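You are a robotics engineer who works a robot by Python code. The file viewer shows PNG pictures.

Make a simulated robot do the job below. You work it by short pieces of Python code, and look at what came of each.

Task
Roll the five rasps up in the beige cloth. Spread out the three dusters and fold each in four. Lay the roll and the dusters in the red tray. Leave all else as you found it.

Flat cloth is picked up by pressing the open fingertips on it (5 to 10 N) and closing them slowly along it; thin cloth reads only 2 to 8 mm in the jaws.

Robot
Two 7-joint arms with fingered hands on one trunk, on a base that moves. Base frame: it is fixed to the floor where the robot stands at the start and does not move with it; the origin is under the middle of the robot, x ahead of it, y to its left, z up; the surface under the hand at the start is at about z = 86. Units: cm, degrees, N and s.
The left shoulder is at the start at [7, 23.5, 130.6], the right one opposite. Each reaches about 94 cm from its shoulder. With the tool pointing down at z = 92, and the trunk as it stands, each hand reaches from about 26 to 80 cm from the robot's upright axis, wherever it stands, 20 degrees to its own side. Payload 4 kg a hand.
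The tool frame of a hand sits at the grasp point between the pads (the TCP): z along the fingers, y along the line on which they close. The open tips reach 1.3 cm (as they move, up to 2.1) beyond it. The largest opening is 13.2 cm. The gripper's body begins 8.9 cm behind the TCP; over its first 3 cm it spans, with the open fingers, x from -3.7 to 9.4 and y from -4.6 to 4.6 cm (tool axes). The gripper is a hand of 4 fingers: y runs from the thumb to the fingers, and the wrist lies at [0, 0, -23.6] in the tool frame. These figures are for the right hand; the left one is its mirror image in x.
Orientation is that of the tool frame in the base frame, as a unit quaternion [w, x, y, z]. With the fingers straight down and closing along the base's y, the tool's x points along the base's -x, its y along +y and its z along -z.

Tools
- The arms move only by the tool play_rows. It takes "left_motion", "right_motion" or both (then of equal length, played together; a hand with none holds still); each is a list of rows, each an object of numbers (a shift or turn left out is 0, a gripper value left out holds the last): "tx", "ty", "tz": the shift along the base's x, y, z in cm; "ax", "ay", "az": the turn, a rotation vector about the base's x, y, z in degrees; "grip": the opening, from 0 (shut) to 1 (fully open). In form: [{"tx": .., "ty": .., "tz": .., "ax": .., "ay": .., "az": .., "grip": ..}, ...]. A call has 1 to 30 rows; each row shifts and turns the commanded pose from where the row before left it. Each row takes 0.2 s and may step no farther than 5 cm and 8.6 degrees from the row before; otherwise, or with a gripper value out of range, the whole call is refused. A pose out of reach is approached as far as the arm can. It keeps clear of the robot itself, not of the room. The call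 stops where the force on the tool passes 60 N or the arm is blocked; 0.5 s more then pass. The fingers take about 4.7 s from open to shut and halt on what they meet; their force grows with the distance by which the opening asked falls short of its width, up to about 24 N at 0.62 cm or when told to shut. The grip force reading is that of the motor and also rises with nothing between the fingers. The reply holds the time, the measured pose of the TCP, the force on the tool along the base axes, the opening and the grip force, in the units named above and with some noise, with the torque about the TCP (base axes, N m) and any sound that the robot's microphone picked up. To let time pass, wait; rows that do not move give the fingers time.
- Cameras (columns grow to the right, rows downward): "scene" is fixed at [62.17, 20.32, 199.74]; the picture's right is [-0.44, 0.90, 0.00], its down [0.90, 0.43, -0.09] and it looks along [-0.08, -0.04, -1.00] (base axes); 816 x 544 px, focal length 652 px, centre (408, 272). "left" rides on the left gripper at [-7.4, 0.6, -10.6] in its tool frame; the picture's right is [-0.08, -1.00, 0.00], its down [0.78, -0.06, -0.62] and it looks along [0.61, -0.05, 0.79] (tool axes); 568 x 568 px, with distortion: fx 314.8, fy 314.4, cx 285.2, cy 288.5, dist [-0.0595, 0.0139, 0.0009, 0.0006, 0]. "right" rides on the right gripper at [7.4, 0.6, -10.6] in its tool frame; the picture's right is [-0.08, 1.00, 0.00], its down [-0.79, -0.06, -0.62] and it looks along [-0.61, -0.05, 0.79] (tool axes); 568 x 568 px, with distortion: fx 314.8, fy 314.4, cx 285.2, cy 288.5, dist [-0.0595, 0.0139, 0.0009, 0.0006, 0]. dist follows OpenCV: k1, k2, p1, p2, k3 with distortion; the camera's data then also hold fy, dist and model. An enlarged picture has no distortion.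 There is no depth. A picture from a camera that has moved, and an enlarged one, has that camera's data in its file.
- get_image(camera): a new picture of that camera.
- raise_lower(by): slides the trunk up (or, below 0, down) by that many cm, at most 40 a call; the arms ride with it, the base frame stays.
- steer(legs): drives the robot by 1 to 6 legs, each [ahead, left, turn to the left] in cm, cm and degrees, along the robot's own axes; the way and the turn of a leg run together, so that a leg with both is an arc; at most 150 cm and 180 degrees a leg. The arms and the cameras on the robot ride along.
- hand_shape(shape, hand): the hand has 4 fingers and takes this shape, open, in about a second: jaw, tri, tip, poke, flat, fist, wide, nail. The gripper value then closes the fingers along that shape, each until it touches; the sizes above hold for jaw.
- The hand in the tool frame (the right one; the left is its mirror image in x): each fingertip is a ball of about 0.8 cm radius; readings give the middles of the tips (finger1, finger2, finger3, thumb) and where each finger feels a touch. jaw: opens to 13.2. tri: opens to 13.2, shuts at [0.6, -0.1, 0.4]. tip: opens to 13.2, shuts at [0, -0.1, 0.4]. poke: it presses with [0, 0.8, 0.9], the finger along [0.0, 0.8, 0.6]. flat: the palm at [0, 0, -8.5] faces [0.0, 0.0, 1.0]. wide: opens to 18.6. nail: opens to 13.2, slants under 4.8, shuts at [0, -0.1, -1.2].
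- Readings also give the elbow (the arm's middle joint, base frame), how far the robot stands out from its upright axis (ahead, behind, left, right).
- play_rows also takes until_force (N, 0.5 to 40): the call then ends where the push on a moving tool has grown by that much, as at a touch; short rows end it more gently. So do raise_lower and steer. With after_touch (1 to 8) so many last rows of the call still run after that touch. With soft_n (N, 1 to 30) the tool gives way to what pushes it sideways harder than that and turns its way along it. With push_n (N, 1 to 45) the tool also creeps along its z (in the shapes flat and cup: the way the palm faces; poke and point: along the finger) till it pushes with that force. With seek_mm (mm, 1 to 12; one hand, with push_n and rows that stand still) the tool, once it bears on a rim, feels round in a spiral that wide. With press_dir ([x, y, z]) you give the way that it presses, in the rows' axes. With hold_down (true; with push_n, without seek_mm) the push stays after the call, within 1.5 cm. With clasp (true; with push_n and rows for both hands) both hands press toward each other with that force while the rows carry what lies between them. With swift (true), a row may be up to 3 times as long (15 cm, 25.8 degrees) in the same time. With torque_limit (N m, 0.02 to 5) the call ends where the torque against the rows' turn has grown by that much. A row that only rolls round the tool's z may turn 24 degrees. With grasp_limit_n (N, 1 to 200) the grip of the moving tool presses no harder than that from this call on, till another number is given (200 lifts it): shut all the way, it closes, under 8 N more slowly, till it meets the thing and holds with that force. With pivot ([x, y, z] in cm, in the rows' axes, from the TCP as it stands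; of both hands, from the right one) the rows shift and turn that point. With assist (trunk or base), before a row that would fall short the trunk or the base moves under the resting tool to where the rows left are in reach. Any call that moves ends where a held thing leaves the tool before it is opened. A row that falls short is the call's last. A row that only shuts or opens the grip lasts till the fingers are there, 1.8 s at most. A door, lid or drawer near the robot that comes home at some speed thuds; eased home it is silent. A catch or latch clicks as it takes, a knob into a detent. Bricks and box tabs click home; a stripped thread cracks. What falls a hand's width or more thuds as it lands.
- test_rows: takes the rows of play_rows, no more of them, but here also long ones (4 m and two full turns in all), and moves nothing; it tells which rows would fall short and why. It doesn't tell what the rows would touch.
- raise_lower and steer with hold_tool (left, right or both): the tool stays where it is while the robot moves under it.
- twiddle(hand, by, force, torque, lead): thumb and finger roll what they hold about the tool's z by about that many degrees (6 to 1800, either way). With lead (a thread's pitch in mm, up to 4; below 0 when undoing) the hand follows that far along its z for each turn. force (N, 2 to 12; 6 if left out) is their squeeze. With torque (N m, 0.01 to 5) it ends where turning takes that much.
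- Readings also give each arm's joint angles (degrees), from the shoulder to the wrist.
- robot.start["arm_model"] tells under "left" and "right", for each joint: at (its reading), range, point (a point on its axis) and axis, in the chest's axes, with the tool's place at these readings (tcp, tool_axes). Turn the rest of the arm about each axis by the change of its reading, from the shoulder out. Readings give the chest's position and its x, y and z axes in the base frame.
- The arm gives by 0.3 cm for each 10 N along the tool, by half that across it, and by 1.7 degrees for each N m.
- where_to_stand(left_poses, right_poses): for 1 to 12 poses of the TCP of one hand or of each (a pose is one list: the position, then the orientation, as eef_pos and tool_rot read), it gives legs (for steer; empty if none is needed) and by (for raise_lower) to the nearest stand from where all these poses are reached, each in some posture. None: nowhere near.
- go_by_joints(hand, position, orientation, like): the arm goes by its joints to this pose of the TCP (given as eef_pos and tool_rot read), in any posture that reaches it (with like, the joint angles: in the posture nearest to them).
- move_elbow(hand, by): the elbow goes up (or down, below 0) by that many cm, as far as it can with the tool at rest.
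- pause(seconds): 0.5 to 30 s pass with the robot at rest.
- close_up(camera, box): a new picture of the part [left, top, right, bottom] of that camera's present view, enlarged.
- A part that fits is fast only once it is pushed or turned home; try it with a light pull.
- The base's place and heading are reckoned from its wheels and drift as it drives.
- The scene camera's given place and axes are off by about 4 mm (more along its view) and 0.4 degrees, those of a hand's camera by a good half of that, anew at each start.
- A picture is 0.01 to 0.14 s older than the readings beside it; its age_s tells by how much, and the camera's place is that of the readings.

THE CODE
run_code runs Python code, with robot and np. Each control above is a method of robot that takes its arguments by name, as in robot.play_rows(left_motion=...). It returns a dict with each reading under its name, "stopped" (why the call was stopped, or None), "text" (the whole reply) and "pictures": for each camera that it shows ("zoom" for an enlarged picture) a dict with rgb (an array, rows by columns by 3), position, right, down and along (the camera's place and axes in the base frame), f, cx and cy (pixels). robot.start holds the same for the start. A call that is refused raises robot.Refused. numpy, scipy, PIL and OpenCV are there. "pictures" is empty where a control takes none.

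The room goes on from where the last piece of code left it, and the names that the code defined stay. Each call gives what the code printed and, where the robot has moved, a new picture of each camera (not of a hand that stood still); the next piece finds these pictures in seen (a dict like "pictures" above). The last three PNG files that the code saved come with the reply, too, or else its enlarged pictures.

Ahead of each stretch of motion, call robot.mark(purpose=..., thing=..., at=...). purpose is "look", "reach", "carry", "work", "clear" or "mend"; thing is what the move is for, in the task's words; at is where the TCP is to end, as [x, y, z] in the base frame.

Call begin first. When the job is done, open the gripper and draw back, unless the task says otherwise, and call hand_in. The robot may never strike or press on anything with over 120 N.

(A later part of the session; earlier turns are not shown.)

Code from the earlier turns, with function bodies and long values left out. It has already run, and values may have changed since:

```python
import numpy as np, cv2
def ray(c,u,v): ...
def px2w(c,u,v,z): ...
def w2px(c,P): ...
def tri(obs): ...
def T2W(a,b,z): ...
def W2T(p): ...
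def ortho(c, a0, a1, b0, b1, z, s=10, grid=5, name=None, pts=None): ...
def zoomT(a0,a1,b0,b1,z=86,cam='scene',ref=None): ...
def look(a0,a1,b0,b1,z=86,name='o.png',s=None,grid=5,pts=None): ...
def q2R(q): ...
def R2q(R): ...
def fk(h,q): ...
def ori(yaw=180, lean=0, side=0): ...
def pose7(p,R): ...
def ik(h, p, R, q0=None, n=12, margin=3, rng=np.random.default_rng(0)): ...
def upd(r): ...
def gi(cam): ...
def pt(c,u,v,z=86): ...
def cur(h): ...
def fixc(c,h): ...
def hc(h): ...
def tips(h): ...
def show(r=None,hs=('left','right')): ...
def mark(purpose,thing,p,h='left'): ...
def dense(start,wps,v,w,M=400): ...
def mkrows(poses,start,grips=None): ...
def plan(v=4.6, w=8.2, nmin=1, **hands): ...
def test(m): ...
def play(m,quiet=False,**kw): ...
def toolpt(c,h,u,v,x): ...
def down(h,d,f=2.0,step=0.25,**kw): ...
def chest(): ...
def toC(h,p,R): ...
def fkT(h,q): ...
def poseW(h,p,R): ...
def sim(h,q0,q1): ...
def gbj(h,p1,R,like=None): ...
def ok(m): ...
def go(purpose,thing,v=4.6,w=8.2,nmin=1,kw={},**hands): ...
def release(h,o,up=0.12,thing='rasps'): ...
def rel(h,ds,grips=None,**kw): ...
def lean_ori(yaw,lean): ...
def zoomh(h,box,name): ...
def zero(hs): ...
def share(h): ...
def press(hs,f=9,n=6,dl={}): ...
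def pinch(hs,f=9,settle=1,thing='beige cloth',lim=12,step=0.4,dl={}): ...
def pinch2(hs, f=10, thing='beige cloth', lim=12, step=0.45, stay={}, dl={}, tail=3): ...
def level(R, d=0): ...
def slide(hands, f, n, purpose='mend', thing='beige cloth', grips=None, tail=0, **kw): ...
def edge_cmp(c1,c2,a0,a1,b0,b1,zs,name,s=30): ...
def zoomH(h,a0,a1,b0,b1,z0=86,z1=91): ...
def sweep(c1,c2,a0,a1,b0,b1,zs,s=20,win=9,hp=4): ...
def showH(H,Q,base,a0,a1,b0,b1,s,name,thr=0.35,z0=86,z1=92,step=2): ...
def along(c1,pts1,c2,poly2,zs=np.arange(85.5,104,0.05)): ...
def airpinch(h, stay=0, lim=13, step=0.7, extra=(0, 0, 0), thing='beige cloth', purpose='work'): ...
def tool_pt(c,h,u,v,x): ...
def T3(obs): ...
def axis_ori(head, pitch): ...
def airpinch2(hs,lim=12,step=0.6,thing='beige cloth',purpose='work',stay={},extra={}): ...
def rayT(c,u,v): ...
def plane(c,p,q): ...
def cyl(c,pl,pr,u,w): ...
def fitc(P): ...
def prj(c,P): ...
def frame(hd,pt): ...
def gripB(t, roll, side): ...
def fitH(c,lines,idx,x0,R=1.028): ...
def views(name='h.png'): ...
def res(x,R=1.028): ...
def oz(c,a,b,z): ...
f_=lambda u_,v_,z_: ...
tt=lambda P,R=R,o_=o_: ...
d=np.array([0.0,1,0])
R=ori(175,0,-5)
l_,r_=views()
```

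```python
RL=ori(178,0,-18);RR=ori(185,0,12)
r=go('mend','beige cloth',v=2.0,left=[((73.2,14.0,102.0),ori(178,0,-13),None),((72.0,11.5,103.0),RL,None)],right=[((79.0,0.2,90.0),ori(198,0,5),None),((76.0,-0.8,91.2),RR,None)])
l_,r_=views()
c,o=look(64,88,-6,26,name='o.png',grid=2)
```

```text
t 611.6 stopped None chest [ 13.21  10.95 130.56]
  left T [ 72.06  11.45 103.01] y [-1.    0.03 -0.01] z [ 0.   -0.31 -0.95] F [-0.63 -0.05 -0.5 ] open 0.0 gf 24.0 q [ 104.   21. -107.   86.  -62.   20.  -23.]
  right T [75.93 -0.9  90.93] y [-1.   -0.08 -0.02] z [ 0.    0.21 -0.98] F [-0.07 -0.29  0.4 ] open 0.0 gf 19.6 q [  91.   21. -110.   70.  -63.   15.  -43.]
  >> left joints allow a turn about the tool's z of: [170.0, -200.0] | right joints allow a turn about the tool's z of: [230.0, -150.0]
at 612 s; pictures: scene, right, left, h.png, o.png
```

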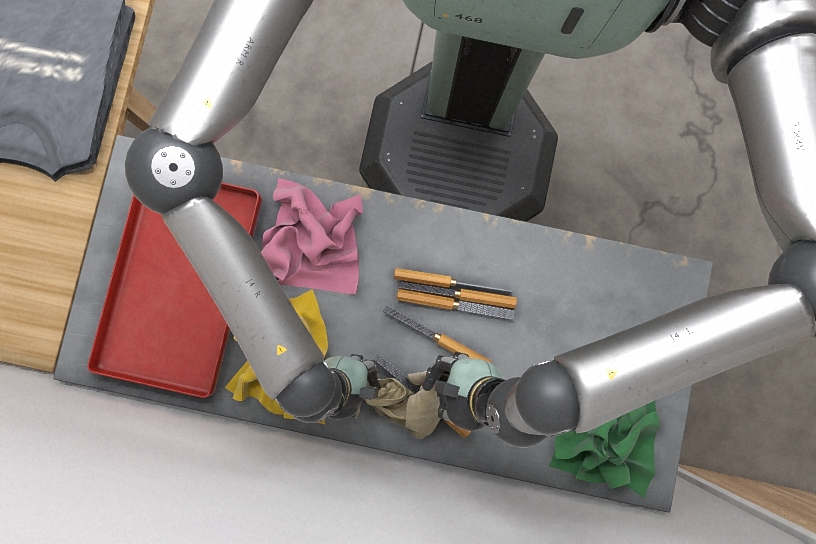

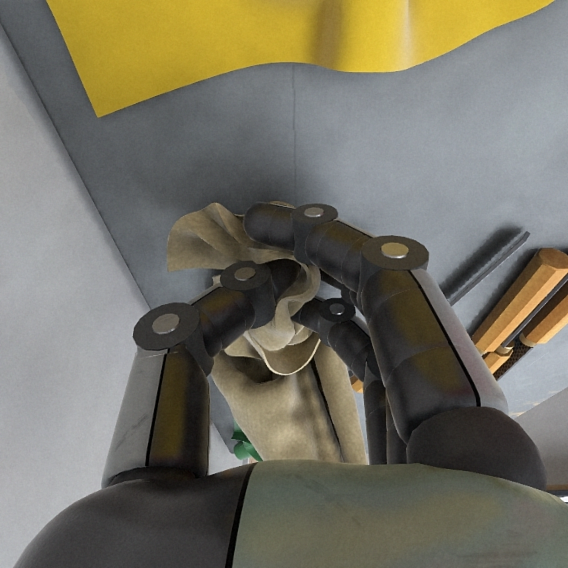

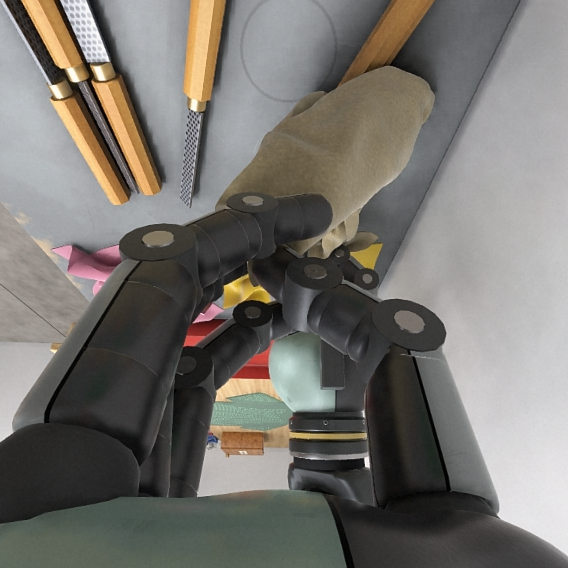

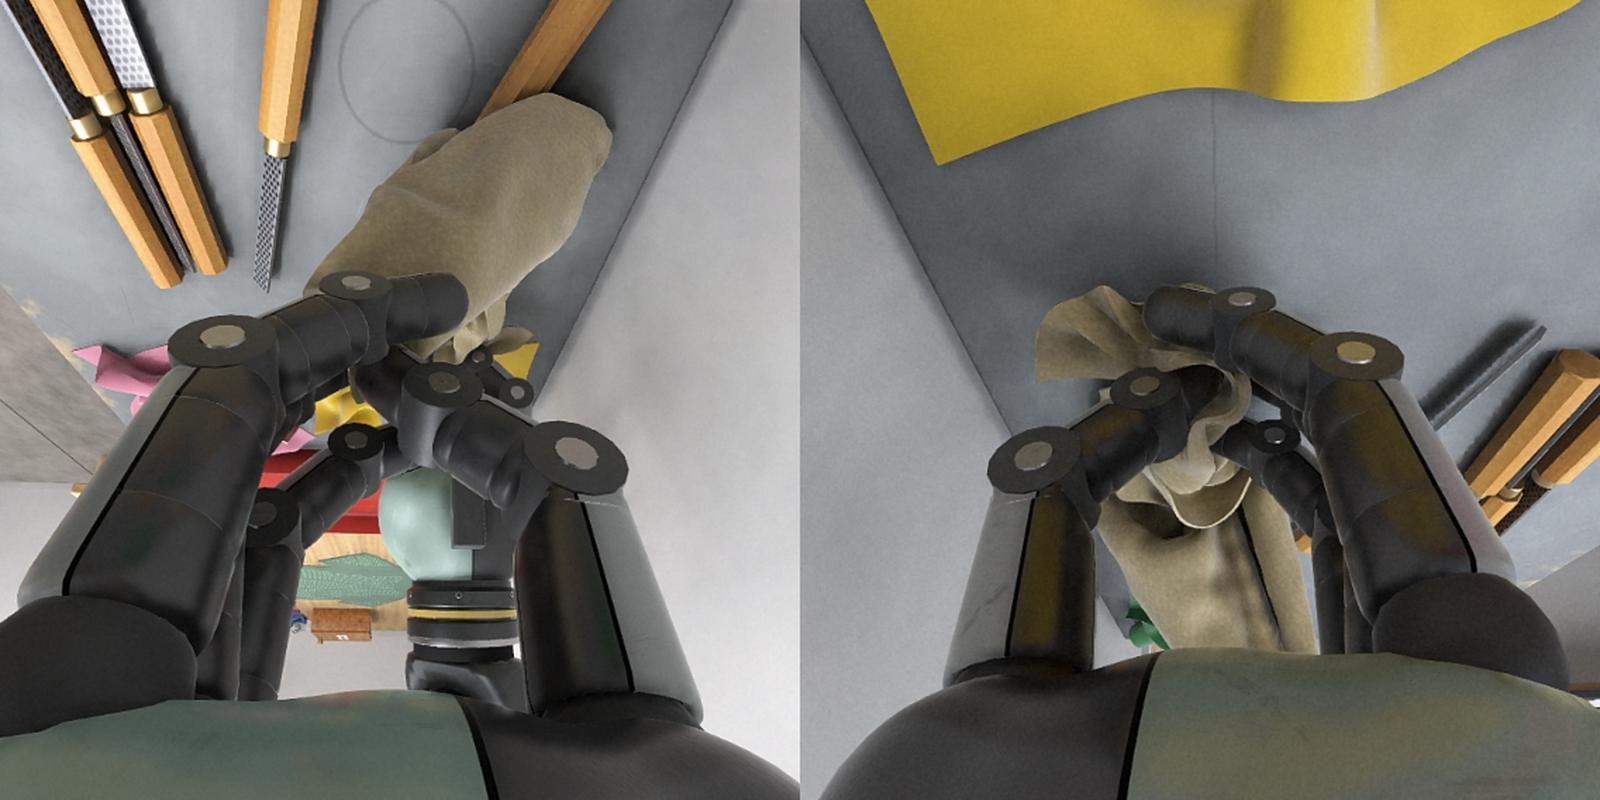

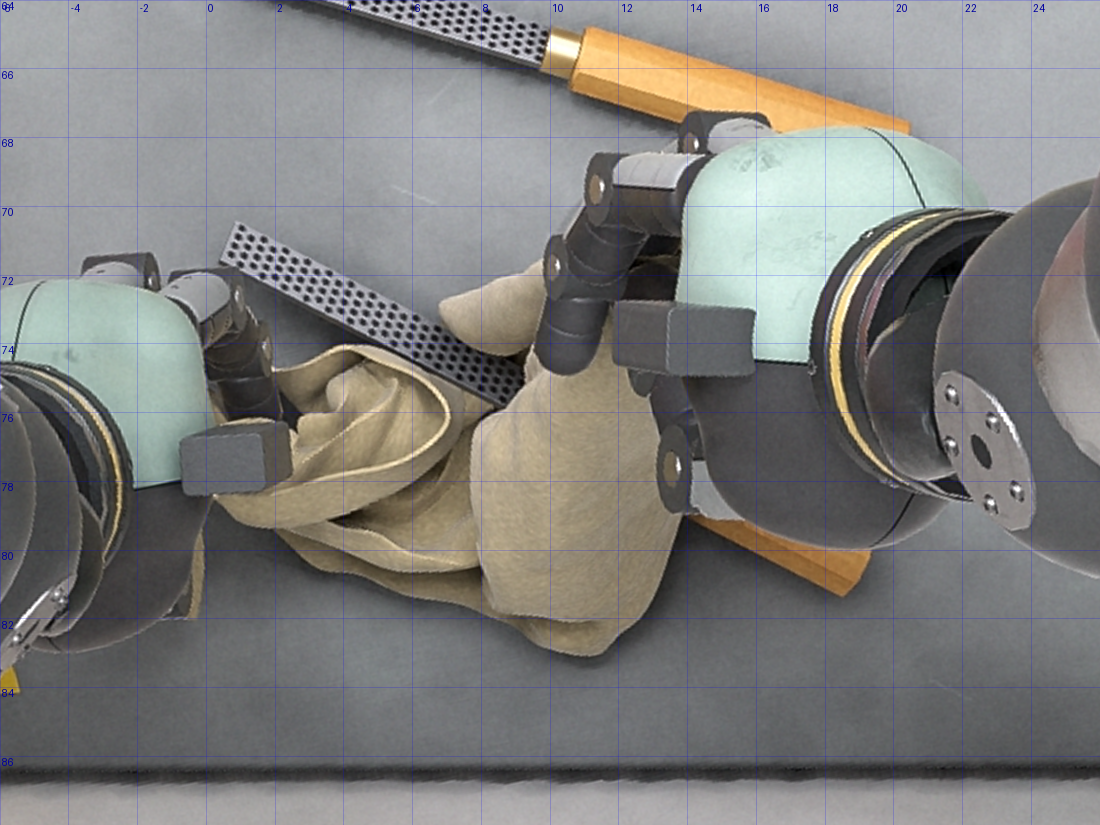

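```python
z1=zoomh('right',[190,290,390,490],'z1.png')
z2=zoomh('left',[215,20,445,250],'z2.png')
c,o=look(69,85,2,16,name='o.png',grid=2)
```

```text
at 612 s; pictures: z1.png, z2.png, o.png
```

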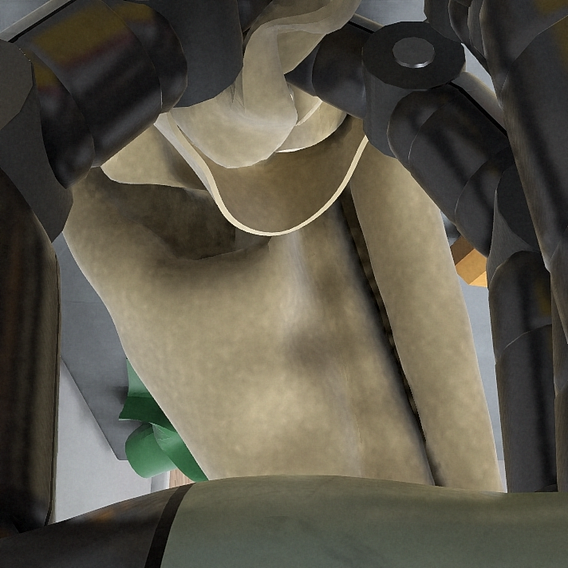

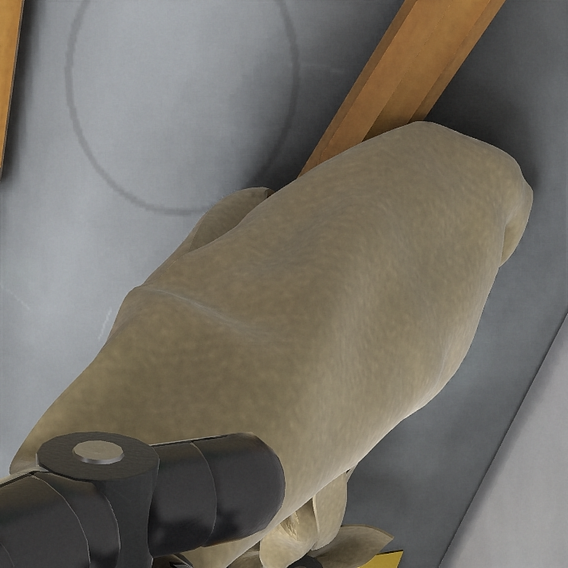

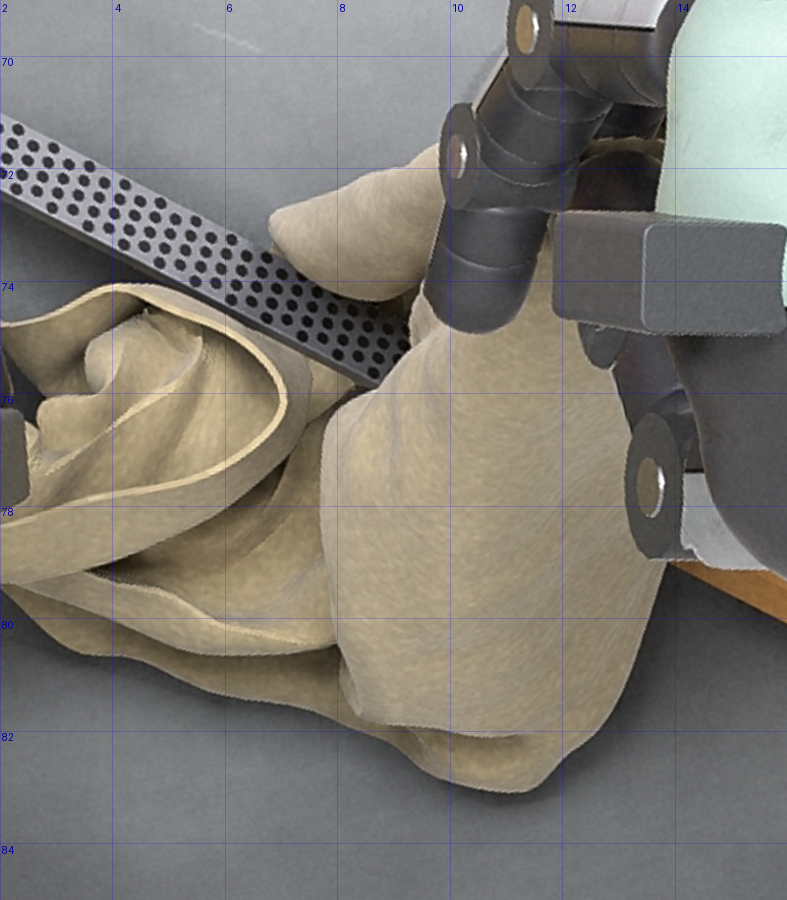

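```python
RL=ori(175,0,-12)
r=go('mend','beige cloth',v=2.5,left=[((69.0,9.8,99.5),ori(177,0,-16),None),((66.5,8.6,93.0),RL,None)])
l_,r_=views()
c,o=look(60,88,-6,26,name='o.png',grid=2)
```

```text
t 614.2 stopped None chest [ 13.2   10.88 130.55]
  left T [66.5   8.63 92.9 ] y [-1.    0.09 -0.01] z [-0.01 -0.21 -0.98] F [-0.34 -0.12  0.1 ] open 0.0 gf 24.3 q [  95.   15. -110.   91.  -60.    8.  -19.]
  >> left joints allow a turn about the tool's z of: [170.0, -200.0]
at 614 s; pictures: scene, left, h.png, o.png
```

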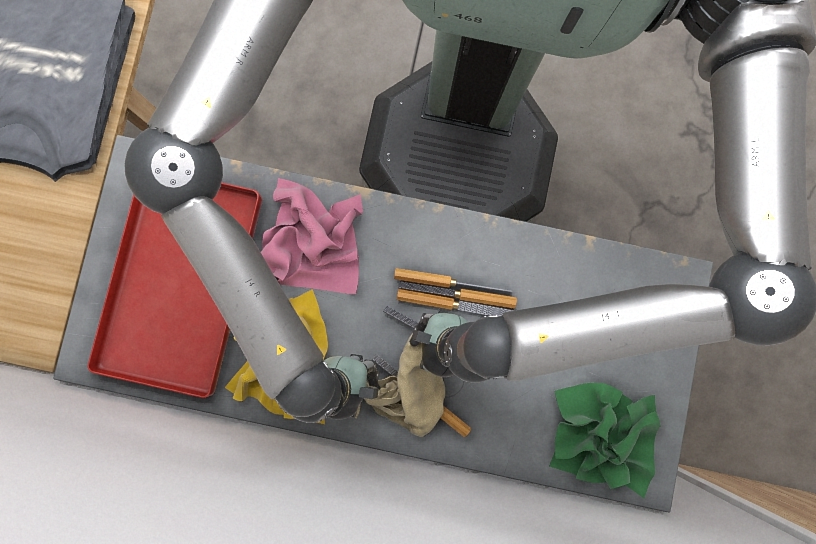

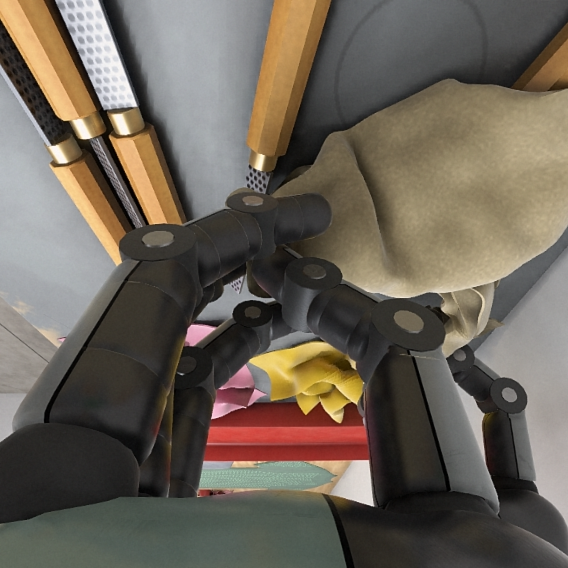

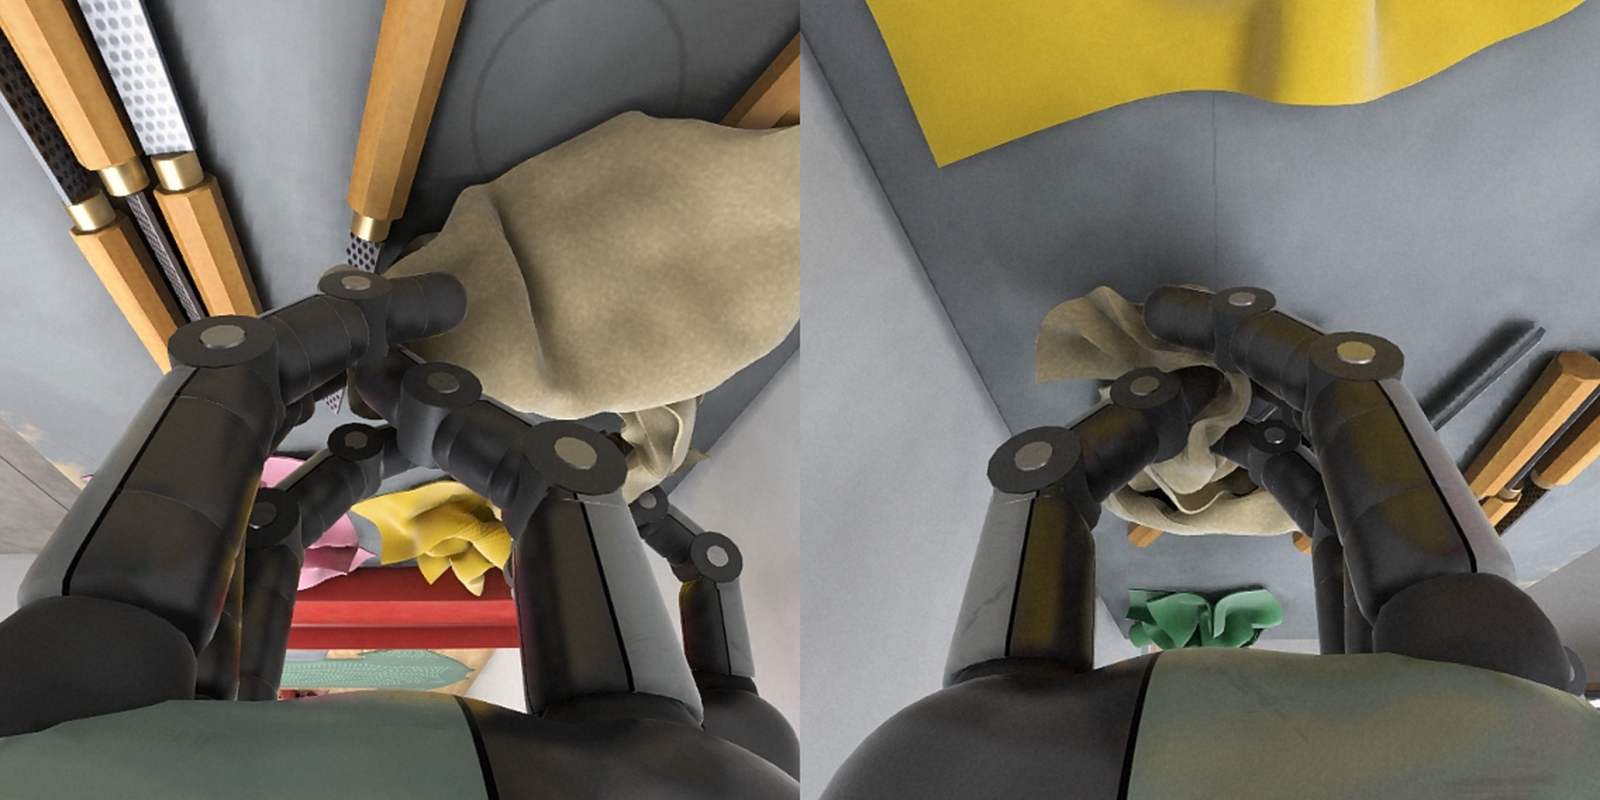

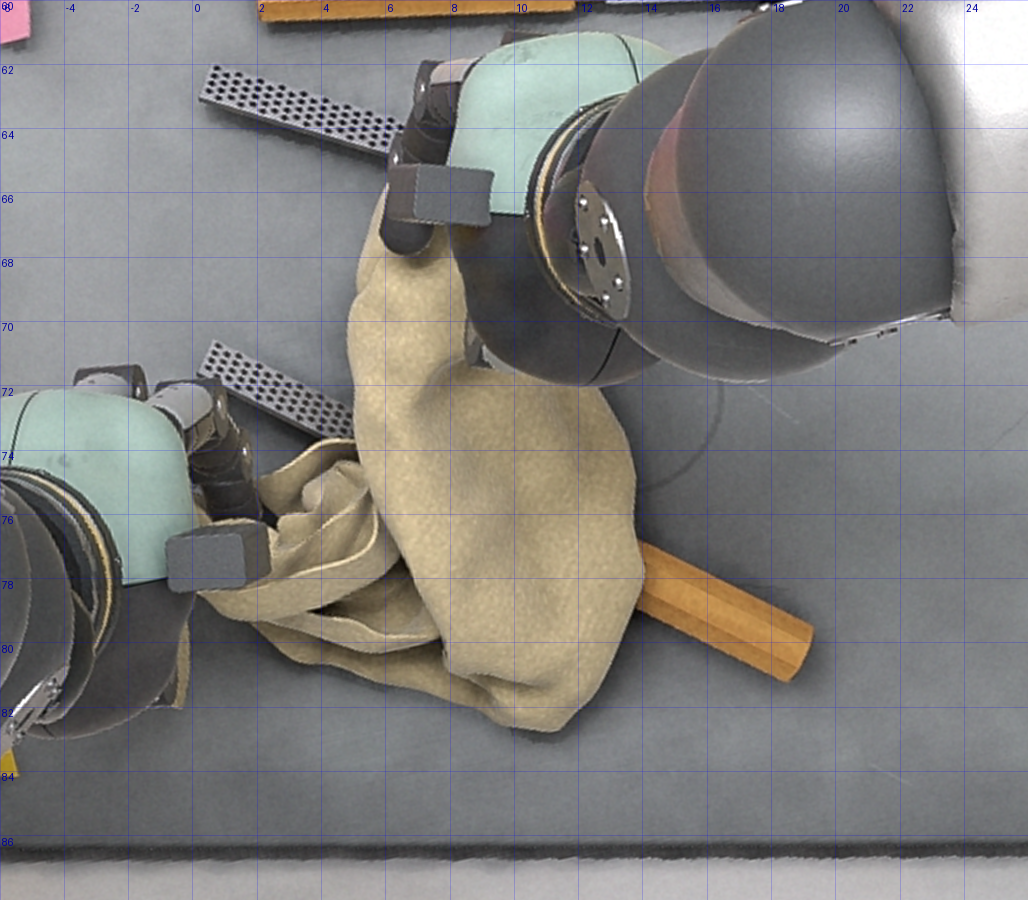

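```python
r=release('left',4.5,up=0,thing='beige cloth')
R=ori(153,0,0)
r=go('mend','rasp',v=4.0,left=[((66.8,9.6,96.5),ori(175,0,-12),4.5),((74.0,15.5,97.0),ori(160,0,-4),3.2),((78.75,15.9,93.0),R,3.2)])
l_,r_=views()
z2=zoomh('left',[180,110,400,330],'z2.png')
print(tips('left'))
```

```text
t 615.4 stopped None chest [ 13.2   10.88 130.55]
  left T [66.51  8.63 92.91] y [-1.    0.09 -0.01] z [-0.01 -0.21 -0.98] F [-0.61  0.04  0.2 ] open 4.4 gf 0.1 q [  95.   15. -110.   91.  -60.    8.  -19.]
  >> left_mean force: [-0.47, -0.08, 0.12] | right_mean force: [-0.04, -0.3, 0.65] | left joints allow a turn about the tool's z of: [170.0, -200.0]
t 617.7 stopped None chest [ 13.22  10.88 130.53]
  left T [78.76 15.85 93.07] y [-0.89  0.45 -0.01] z [ 0.01 -0.   -1.  ] F [-0.29  0.07 -0.1 ] open 3.13 gf 0.0 q [  99.    1. -126.   56.  -63.   26.  -58.]
  >> left joints allow a turn about the tool's z of: [130.0, -250.0]
[[77.61 18.9  92.54]
 [76.56 16.9  92.43]
 [75.53 14.89 92.55]
 [81.04 14.69 92.59]]
at 619 s; pictures: scene, left, h.png, z2.png
```

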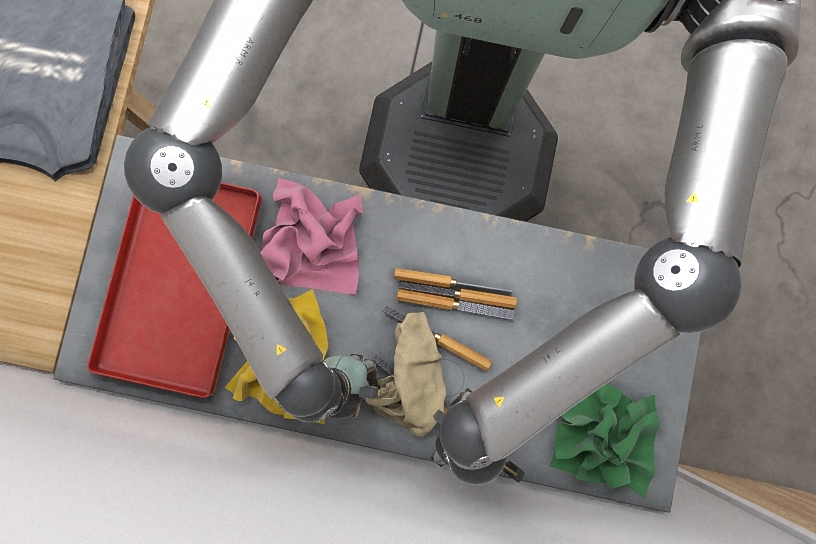

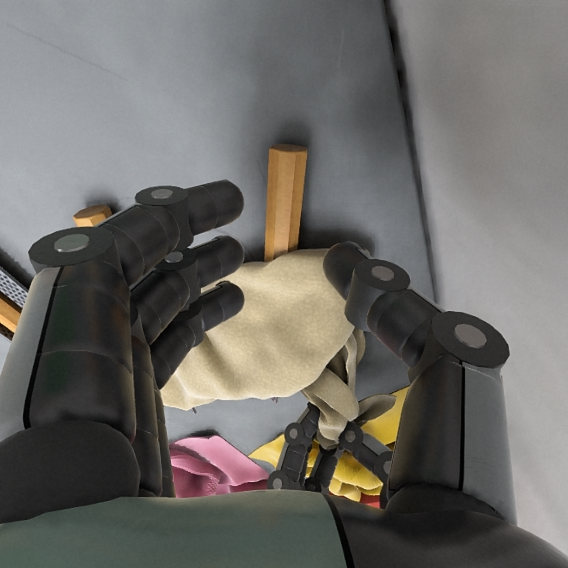

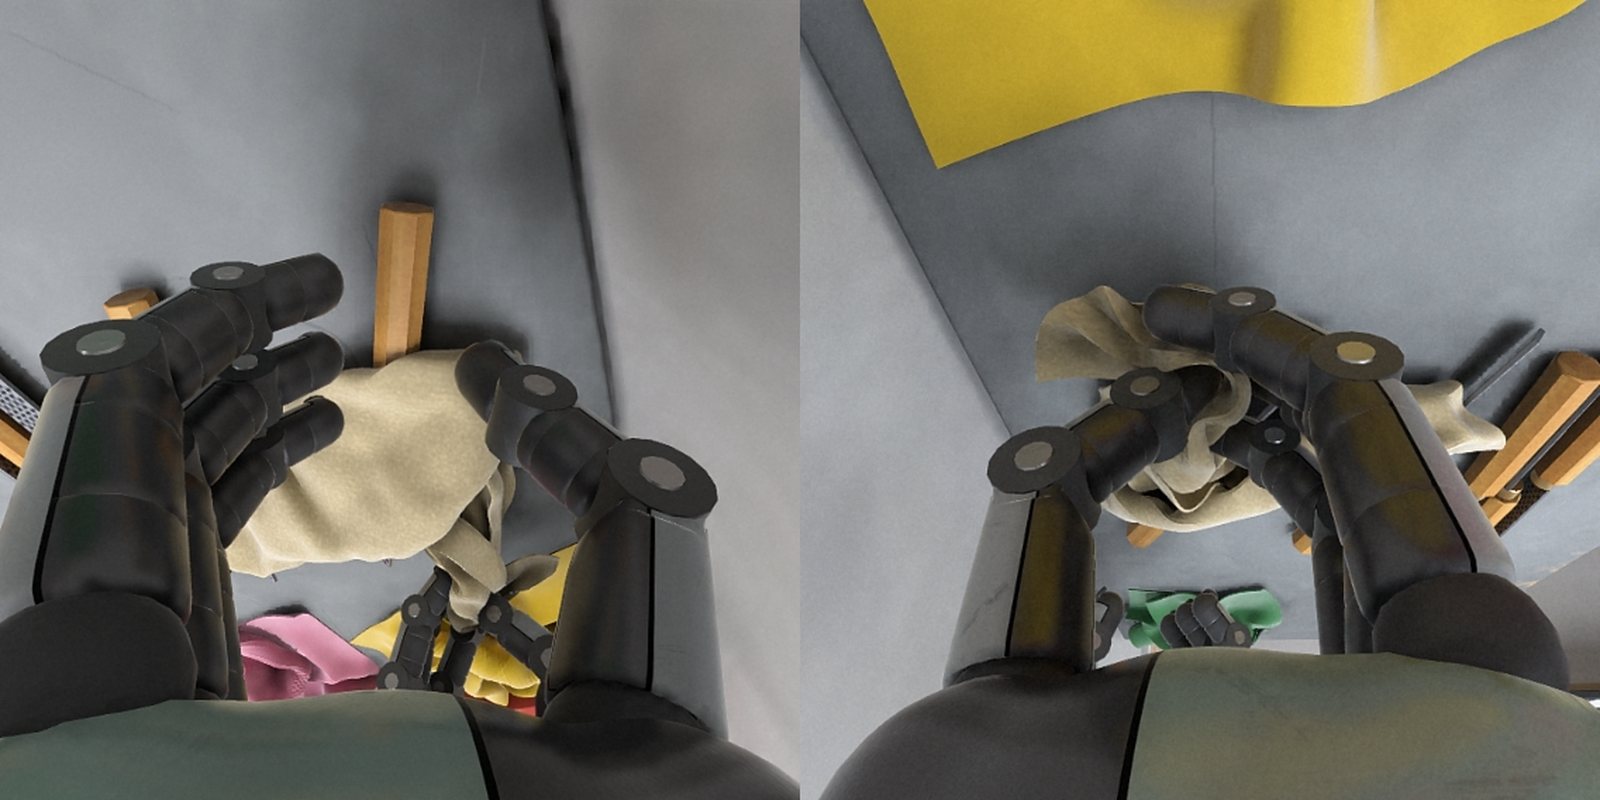

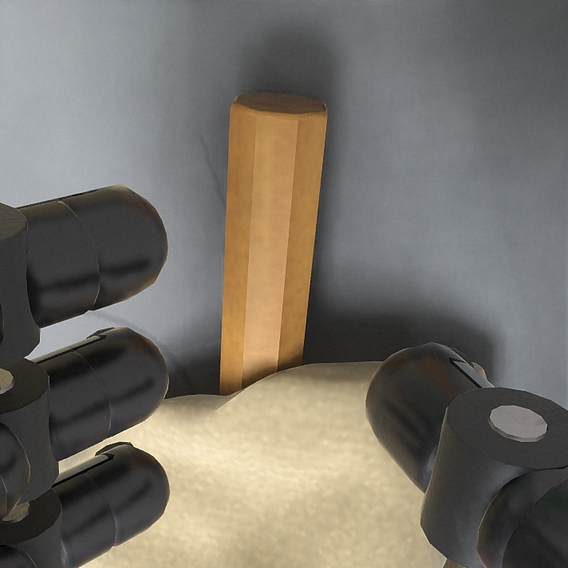

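```python
A=W2T(px2w(z2,277,112,87.9));B=W2T(px2w(z2,262,375,87.9));print(A,B,np.degrees(np.arctan2((A-B)[0],(A-B)[1])))
for u,v in [(231,108),(327,110),(220,388),(304,360)]: print(W2T(px2w(z2,u,v,87.35)))
print(W2T(px2w(z2,256,112,87.9))-W2T(px2w(z2,298,114,87.9)))
```

```text
[80.21 18.92 87.9 ] [77.73 13.72 87.9 ] 25.522695116718634
[79.37 19.2  87.35]
[81.07 18.46 87.35]
[76.51 13.46 87.35]
[78.67 13.41 87.35]
[-0.71  0.33  0.  ]
at 619 s; pictures: none, as the robot has not moved
```

```python
R=ori(154.5,0,0)
r=go('mend','rasp',v=2.0,nmin=4,kw=dict(grasp_limit_n=200),left=[((78.8,16.15,89.6),R,0.6)])
zero(['left'])
r=down('left',1.2,f=4,step=0.2)
print(tips('left'))
r=press(['left'],f=30,n=8)
show(hs=['left']);print(tips('left'))
l_,r_=views()
```

```text
t 624.1 stopped None chest [ 13.23  10.86 130.53]
  left T [78.88 16.19 89.6 ] y [-0.9   0.43 -0.  ] z [ 0. -0. -1.] F [ 0.12  0.07 -0.3 ] open 0.88 gf 2.8 q [  95.   -0. -128.   53.  -61.   26.  -58.]
  >> left joints allow a turn about the tool's z of: [130.0, -250.0]
t 625.9 stopped None chest [ 13.22  10.84 130.54]
  left T [78.89 16.12 88.43] y [-0.9   0.43 -0.  ] z [ 0. -0. -1.] F [-0.14 -0.17  1.6 ] open 0.68 gf 0.0 q [  93.   -1. -128.   51.  -60.   25.  -58.]
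  >> left_touch: [-, -, -, [-0.06, -0.64, 0.91]] | left joints allow a turn about the tool's z of: [130.0, -260.0]
[[78.92 18.69 87.91]
 [77.9  16.61 87.89]
 [76.9  14.53 88.01]
 [80.06 15.54 88.1 ]]
left thumb share,F,x (0.51, 31.2, -0.1) z 87.96 tips z [0.52 0.48 0.38 0.27] [-0.01, 0.05, 0.01] None
t 627.7 stopped None chest [ 12.72  10.81 130.55]
  left T [78.95 16.11 87.96] y [-0.9   0.43 -0.01] z [ 0.01 -0.   -1.  ] F [-4.02 -0.47 30.9 ] open 1.05 gf 4.8 q [  92.   -2. -129.   49.  -59.   26.  -59.]
  >> left_mean force: [-2.12, -0.46, 22.19] | left_still pressing with: 30 | left_touch: [[-2.29, 0.72, 0.89], [0.02, 0.81, 0.79], [2.31, 0.87, 0.81], [0.03, -0.88, 0.69]] | right_mean force: [-0.71, -0.27, 0.75] | left joints allow a turn about the tool's z of: [130.0, -270.0]
[[78.97 18.68 87.43]
 [77.99 16.61 87.47]
 [76.95 14.53 87.57]
 [80.03 15.62 87.7 ]]
at 628 s; pictures: scene, left, h.png
```

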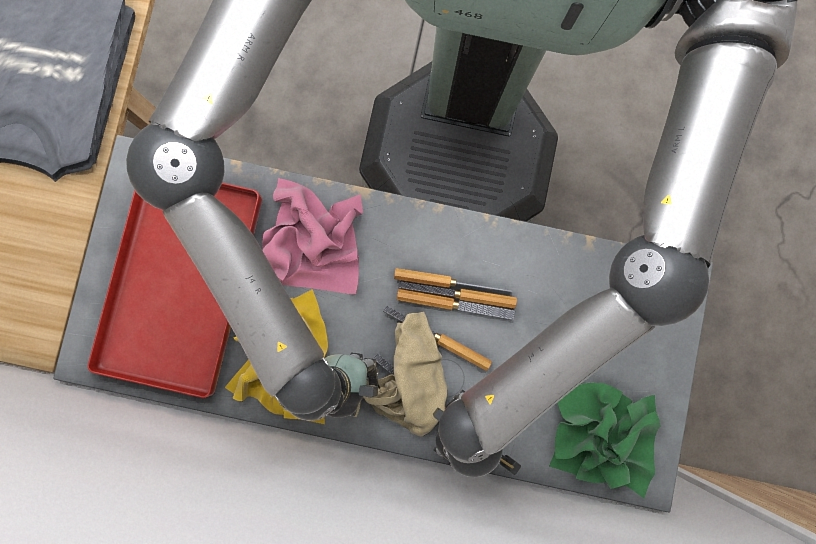

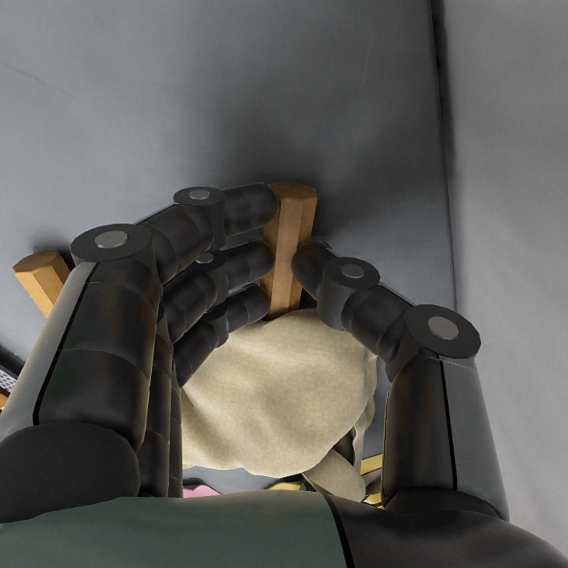

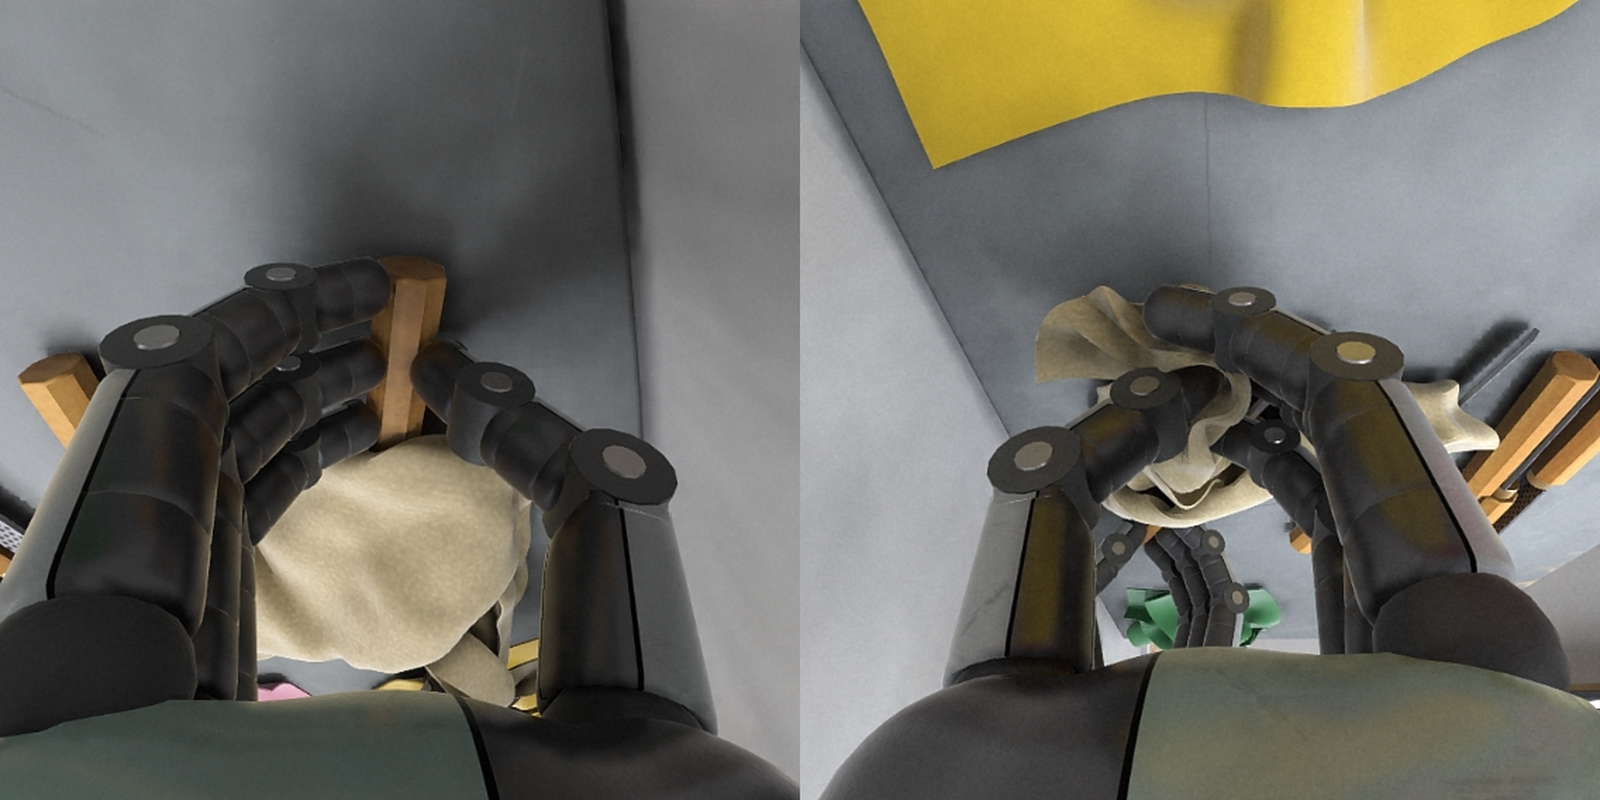

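```python
RR=ori(162,0,8)
r=go('mend','beige cloth',v=1.5,kw=dict(until_force=6),right=[((72.2,-0.8,90.6),RR,None)])
d=np.array([-0.43,-0.903,0.03])
mark('mend','beige cloth',cur('right')[0]+d*5,'right')
r=rel('right',[tuple(d*0.5)]*10,until_force=10)
show(hs=['left'])
l_,r_=views()
c,o=look(60,88,-10,22,name='o.png',grid=2)
```

```text
t 630.3 stopped None chest [ 12.75  10.82 130.55]
  right T [72.4  -0.72 90.5 ] y [-0.95  0.31  0.04] z [ 0.    0.14 -0.99] F [-0.39 -0.32  0.4 ] open 0.0 gf 20.3 q [  89.   22. -105.   77.  -68.    7.  -16.]
  >> left_still pressing with: 30 | left_touch: [[-2.27, 0.73, 0.88], [-0.05, 0.77, 0.79], [2.27, 0.79, 0.78], [0.04, -0.74, 0.73]] | right joints allow a turn about the tool's z of: [190.0, -180.0]
t 632.8 stopped None chest [ 12.74  10.84 130.55]
  right T [70.34 -5.14 90.62] y [-0.95  0.31  0.04] z [ 0.    0.14 -0.99] F [ 0.53  3.47 -0.3 ] open 0.0 gf 20.5 q [  89.   31. -104.   85.  -68.    5.  -17.]
  >> left_still pressing with: 30 | left_touch: [[-2.26, 0.67, 0.83], [0.07, 0.82, 0.81], [2.31, 0.76, 0.76], [-0.06, -0.84, 0.69]] | right joints allow a turn about the tool's z of: [190.0, -170.0]
t 632.8 stopped None chest [ 12.74  10.84 130.55]
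  left T [78.96 16.09 87.94] y [-0.9   0.43 -0.01] z [ 0.01  0.   -1.  ] F [-4.1   0.07 29.7 ] open 1.07 gf 5.8 q [  92.   -2. -129.   48.  -60.   26.  -58.]
  >> left_still pressing with: 30 | left_touch: [[-2.26, 0.67, 0.83], [0.07, 0.82, 0.81], [2.31, 0.76, 0.76], [-0.06, -0.84, 0.69]] | right joints allow a turn about the tool's z of: [190.0, -170.0]
at 633 s; pictures: scene, right, h.png, o.png
```

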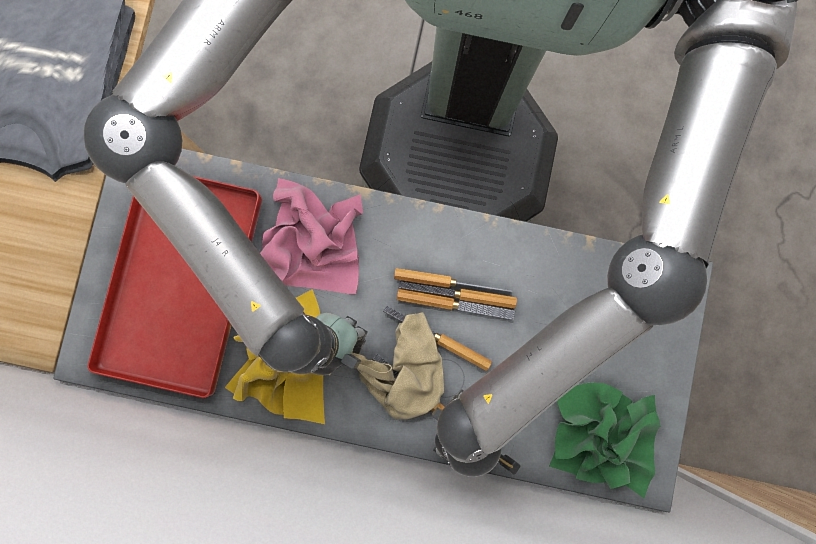

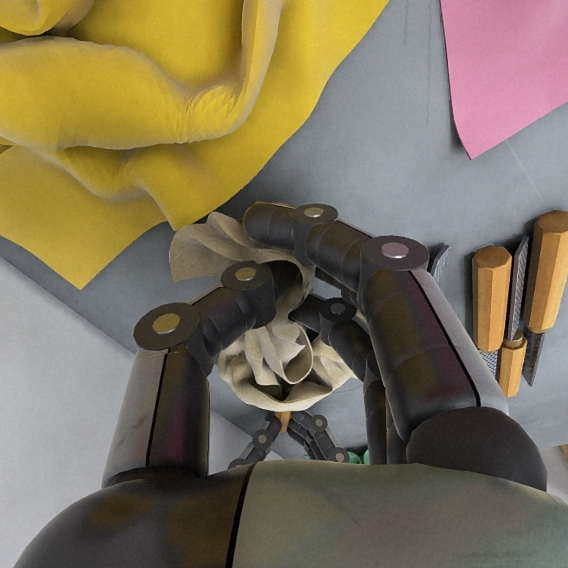

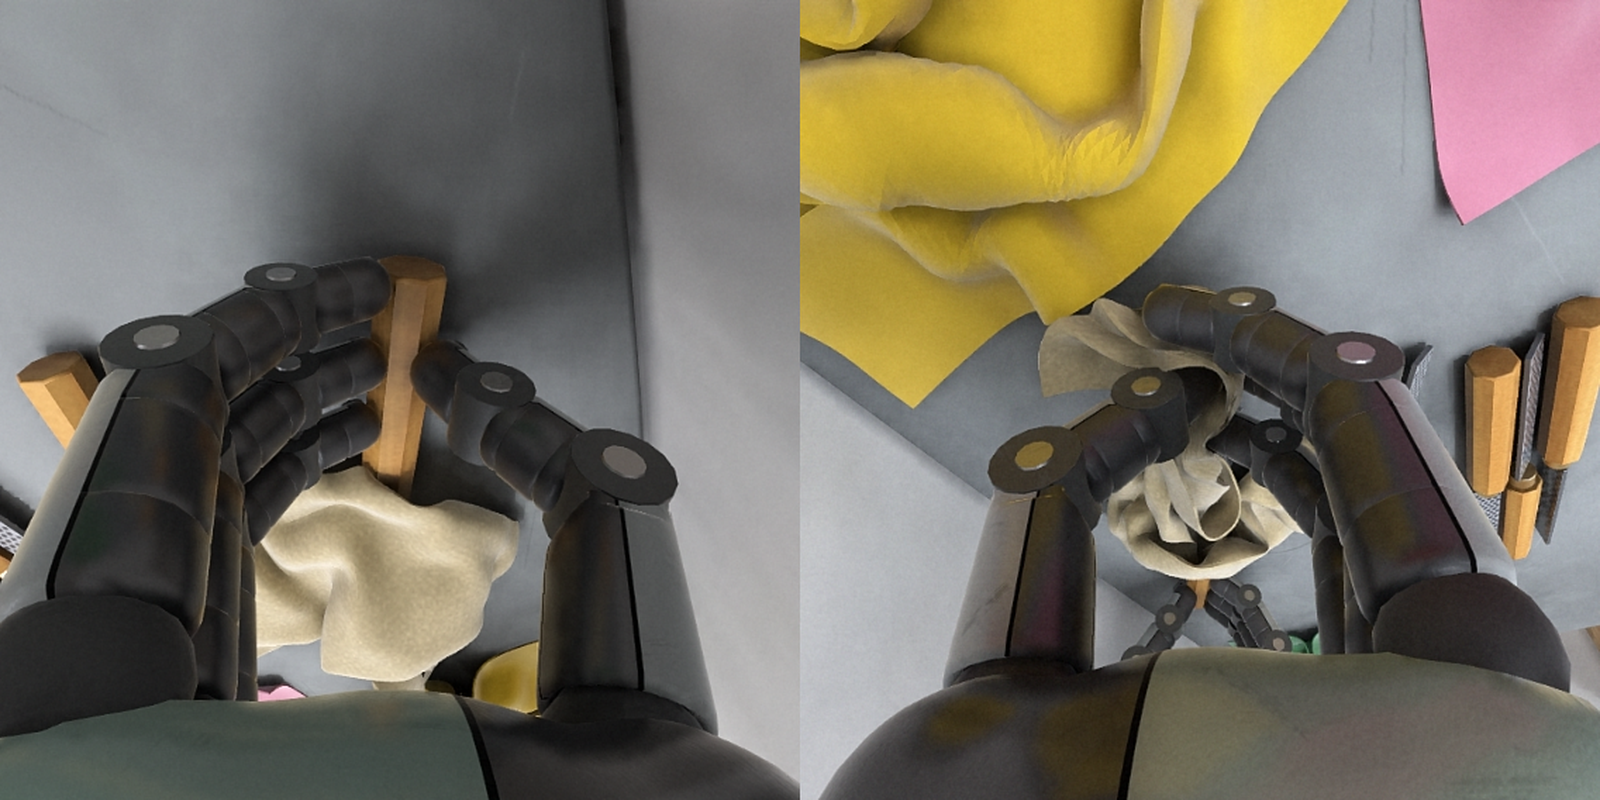

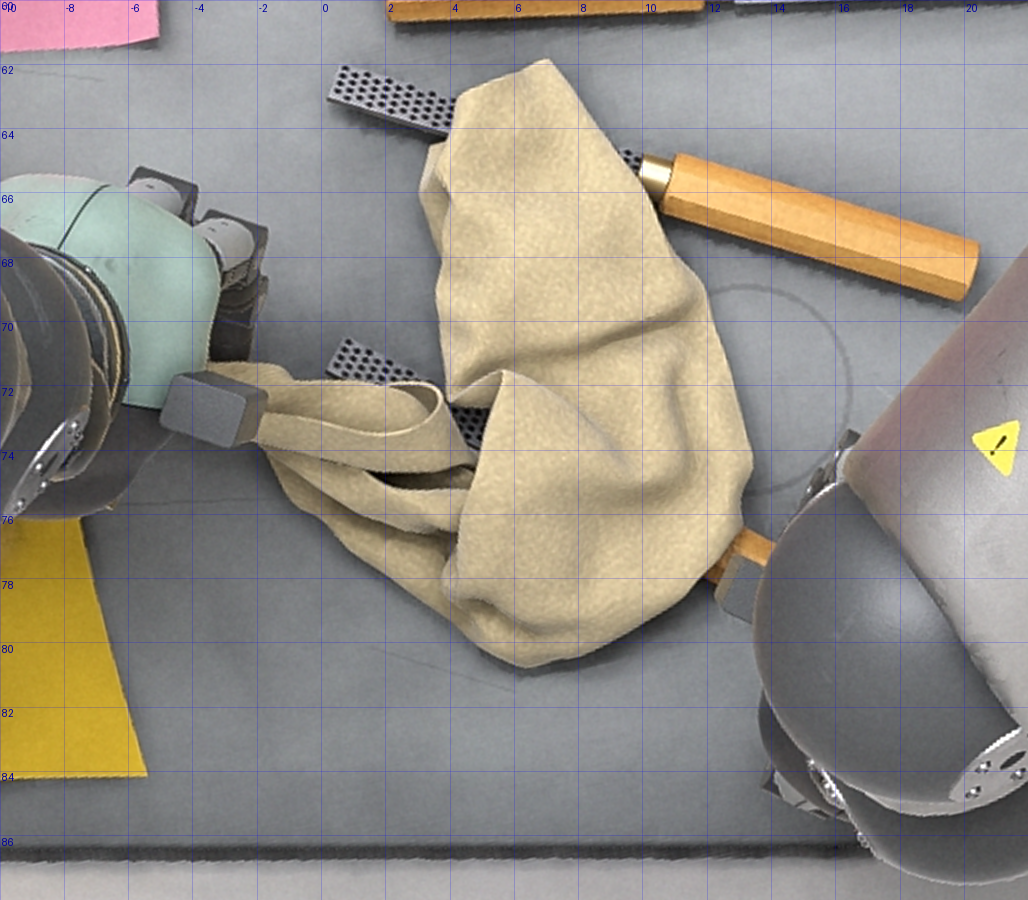

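```python
d=np.array([-0.43,-0.87,0.24])
mark('mend','beige cloth',cur('right')[0]+d*6,'right')
r=rel('right',[tuple(d*0.4)]*15,until_force=10.5)
show(hs=['left'])
l_,r_=views()
c,o=look(60,88,-10,22,name='o.png',grid=2)
```

```text
t 635.3 stopped stopped in row 9 (right hand): the force on the tool changed by as much as was asked; the commanded pose now lies on the row's line, as far along as the tool got chest [ 12.7   10.8  130.55]
  right T [69.09 -7.4  91.25] y [-0.95  0.3   0.04] z [ 0.    0.14 -0.99] F [-0.46  0.21  0.4 ] open 0.0 gf 20.4 q [  90.   35. -104.   89.  -69.    5.  -17.]
  >> left_still pressing with: 30 | left_touch: [[-2.19, 0.69, 0.93], [0.09, 0.76, 0.84], [2.26, 0.87, 0.77], [-0.01, -0.81, 0.75]] | right joints allow a turn about the tool's z of: [190.0, -170.0] | stopped in row 9 (right hand): the force on the tool changed by as much as was asked; the commanded pose now lies on the row's line, as far along as the tool got
t 635.3 stopped stopped in row 9 (right hand): the force on the tool changed by as much as was asked; the commanded pose now lies on the row's line, as far along as the tool got chest [ 12.7   10.8  130.55]
  left T [78.95 16.05 87.93] y [-0.9   0.43 -0.  ] z [ 0.01  0.   -1.  ] F [-3.93 -0.08 30.  ] open 1.09 gf 5.2 q [  92.   -2. -129.   48.  -60.   26.  -58.]
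  >> left_still pressing with: 30 | left_touch: [[-2.19, 0.69, 0.93], [0.09, 0.76, 0.84], [2.26, 0.87, 0.77], [-0.01, -0.81, 0.75]] | right joints allow a turn about the tool's z of: [190.0, -170.0] | stopped in row 9 (right hand): the force on the tool changed by as much as was asked; the commanded pose now lies on the row's line, as far along as the tool got
at 635 s; pictures: scene, right, h.png, o.png
```

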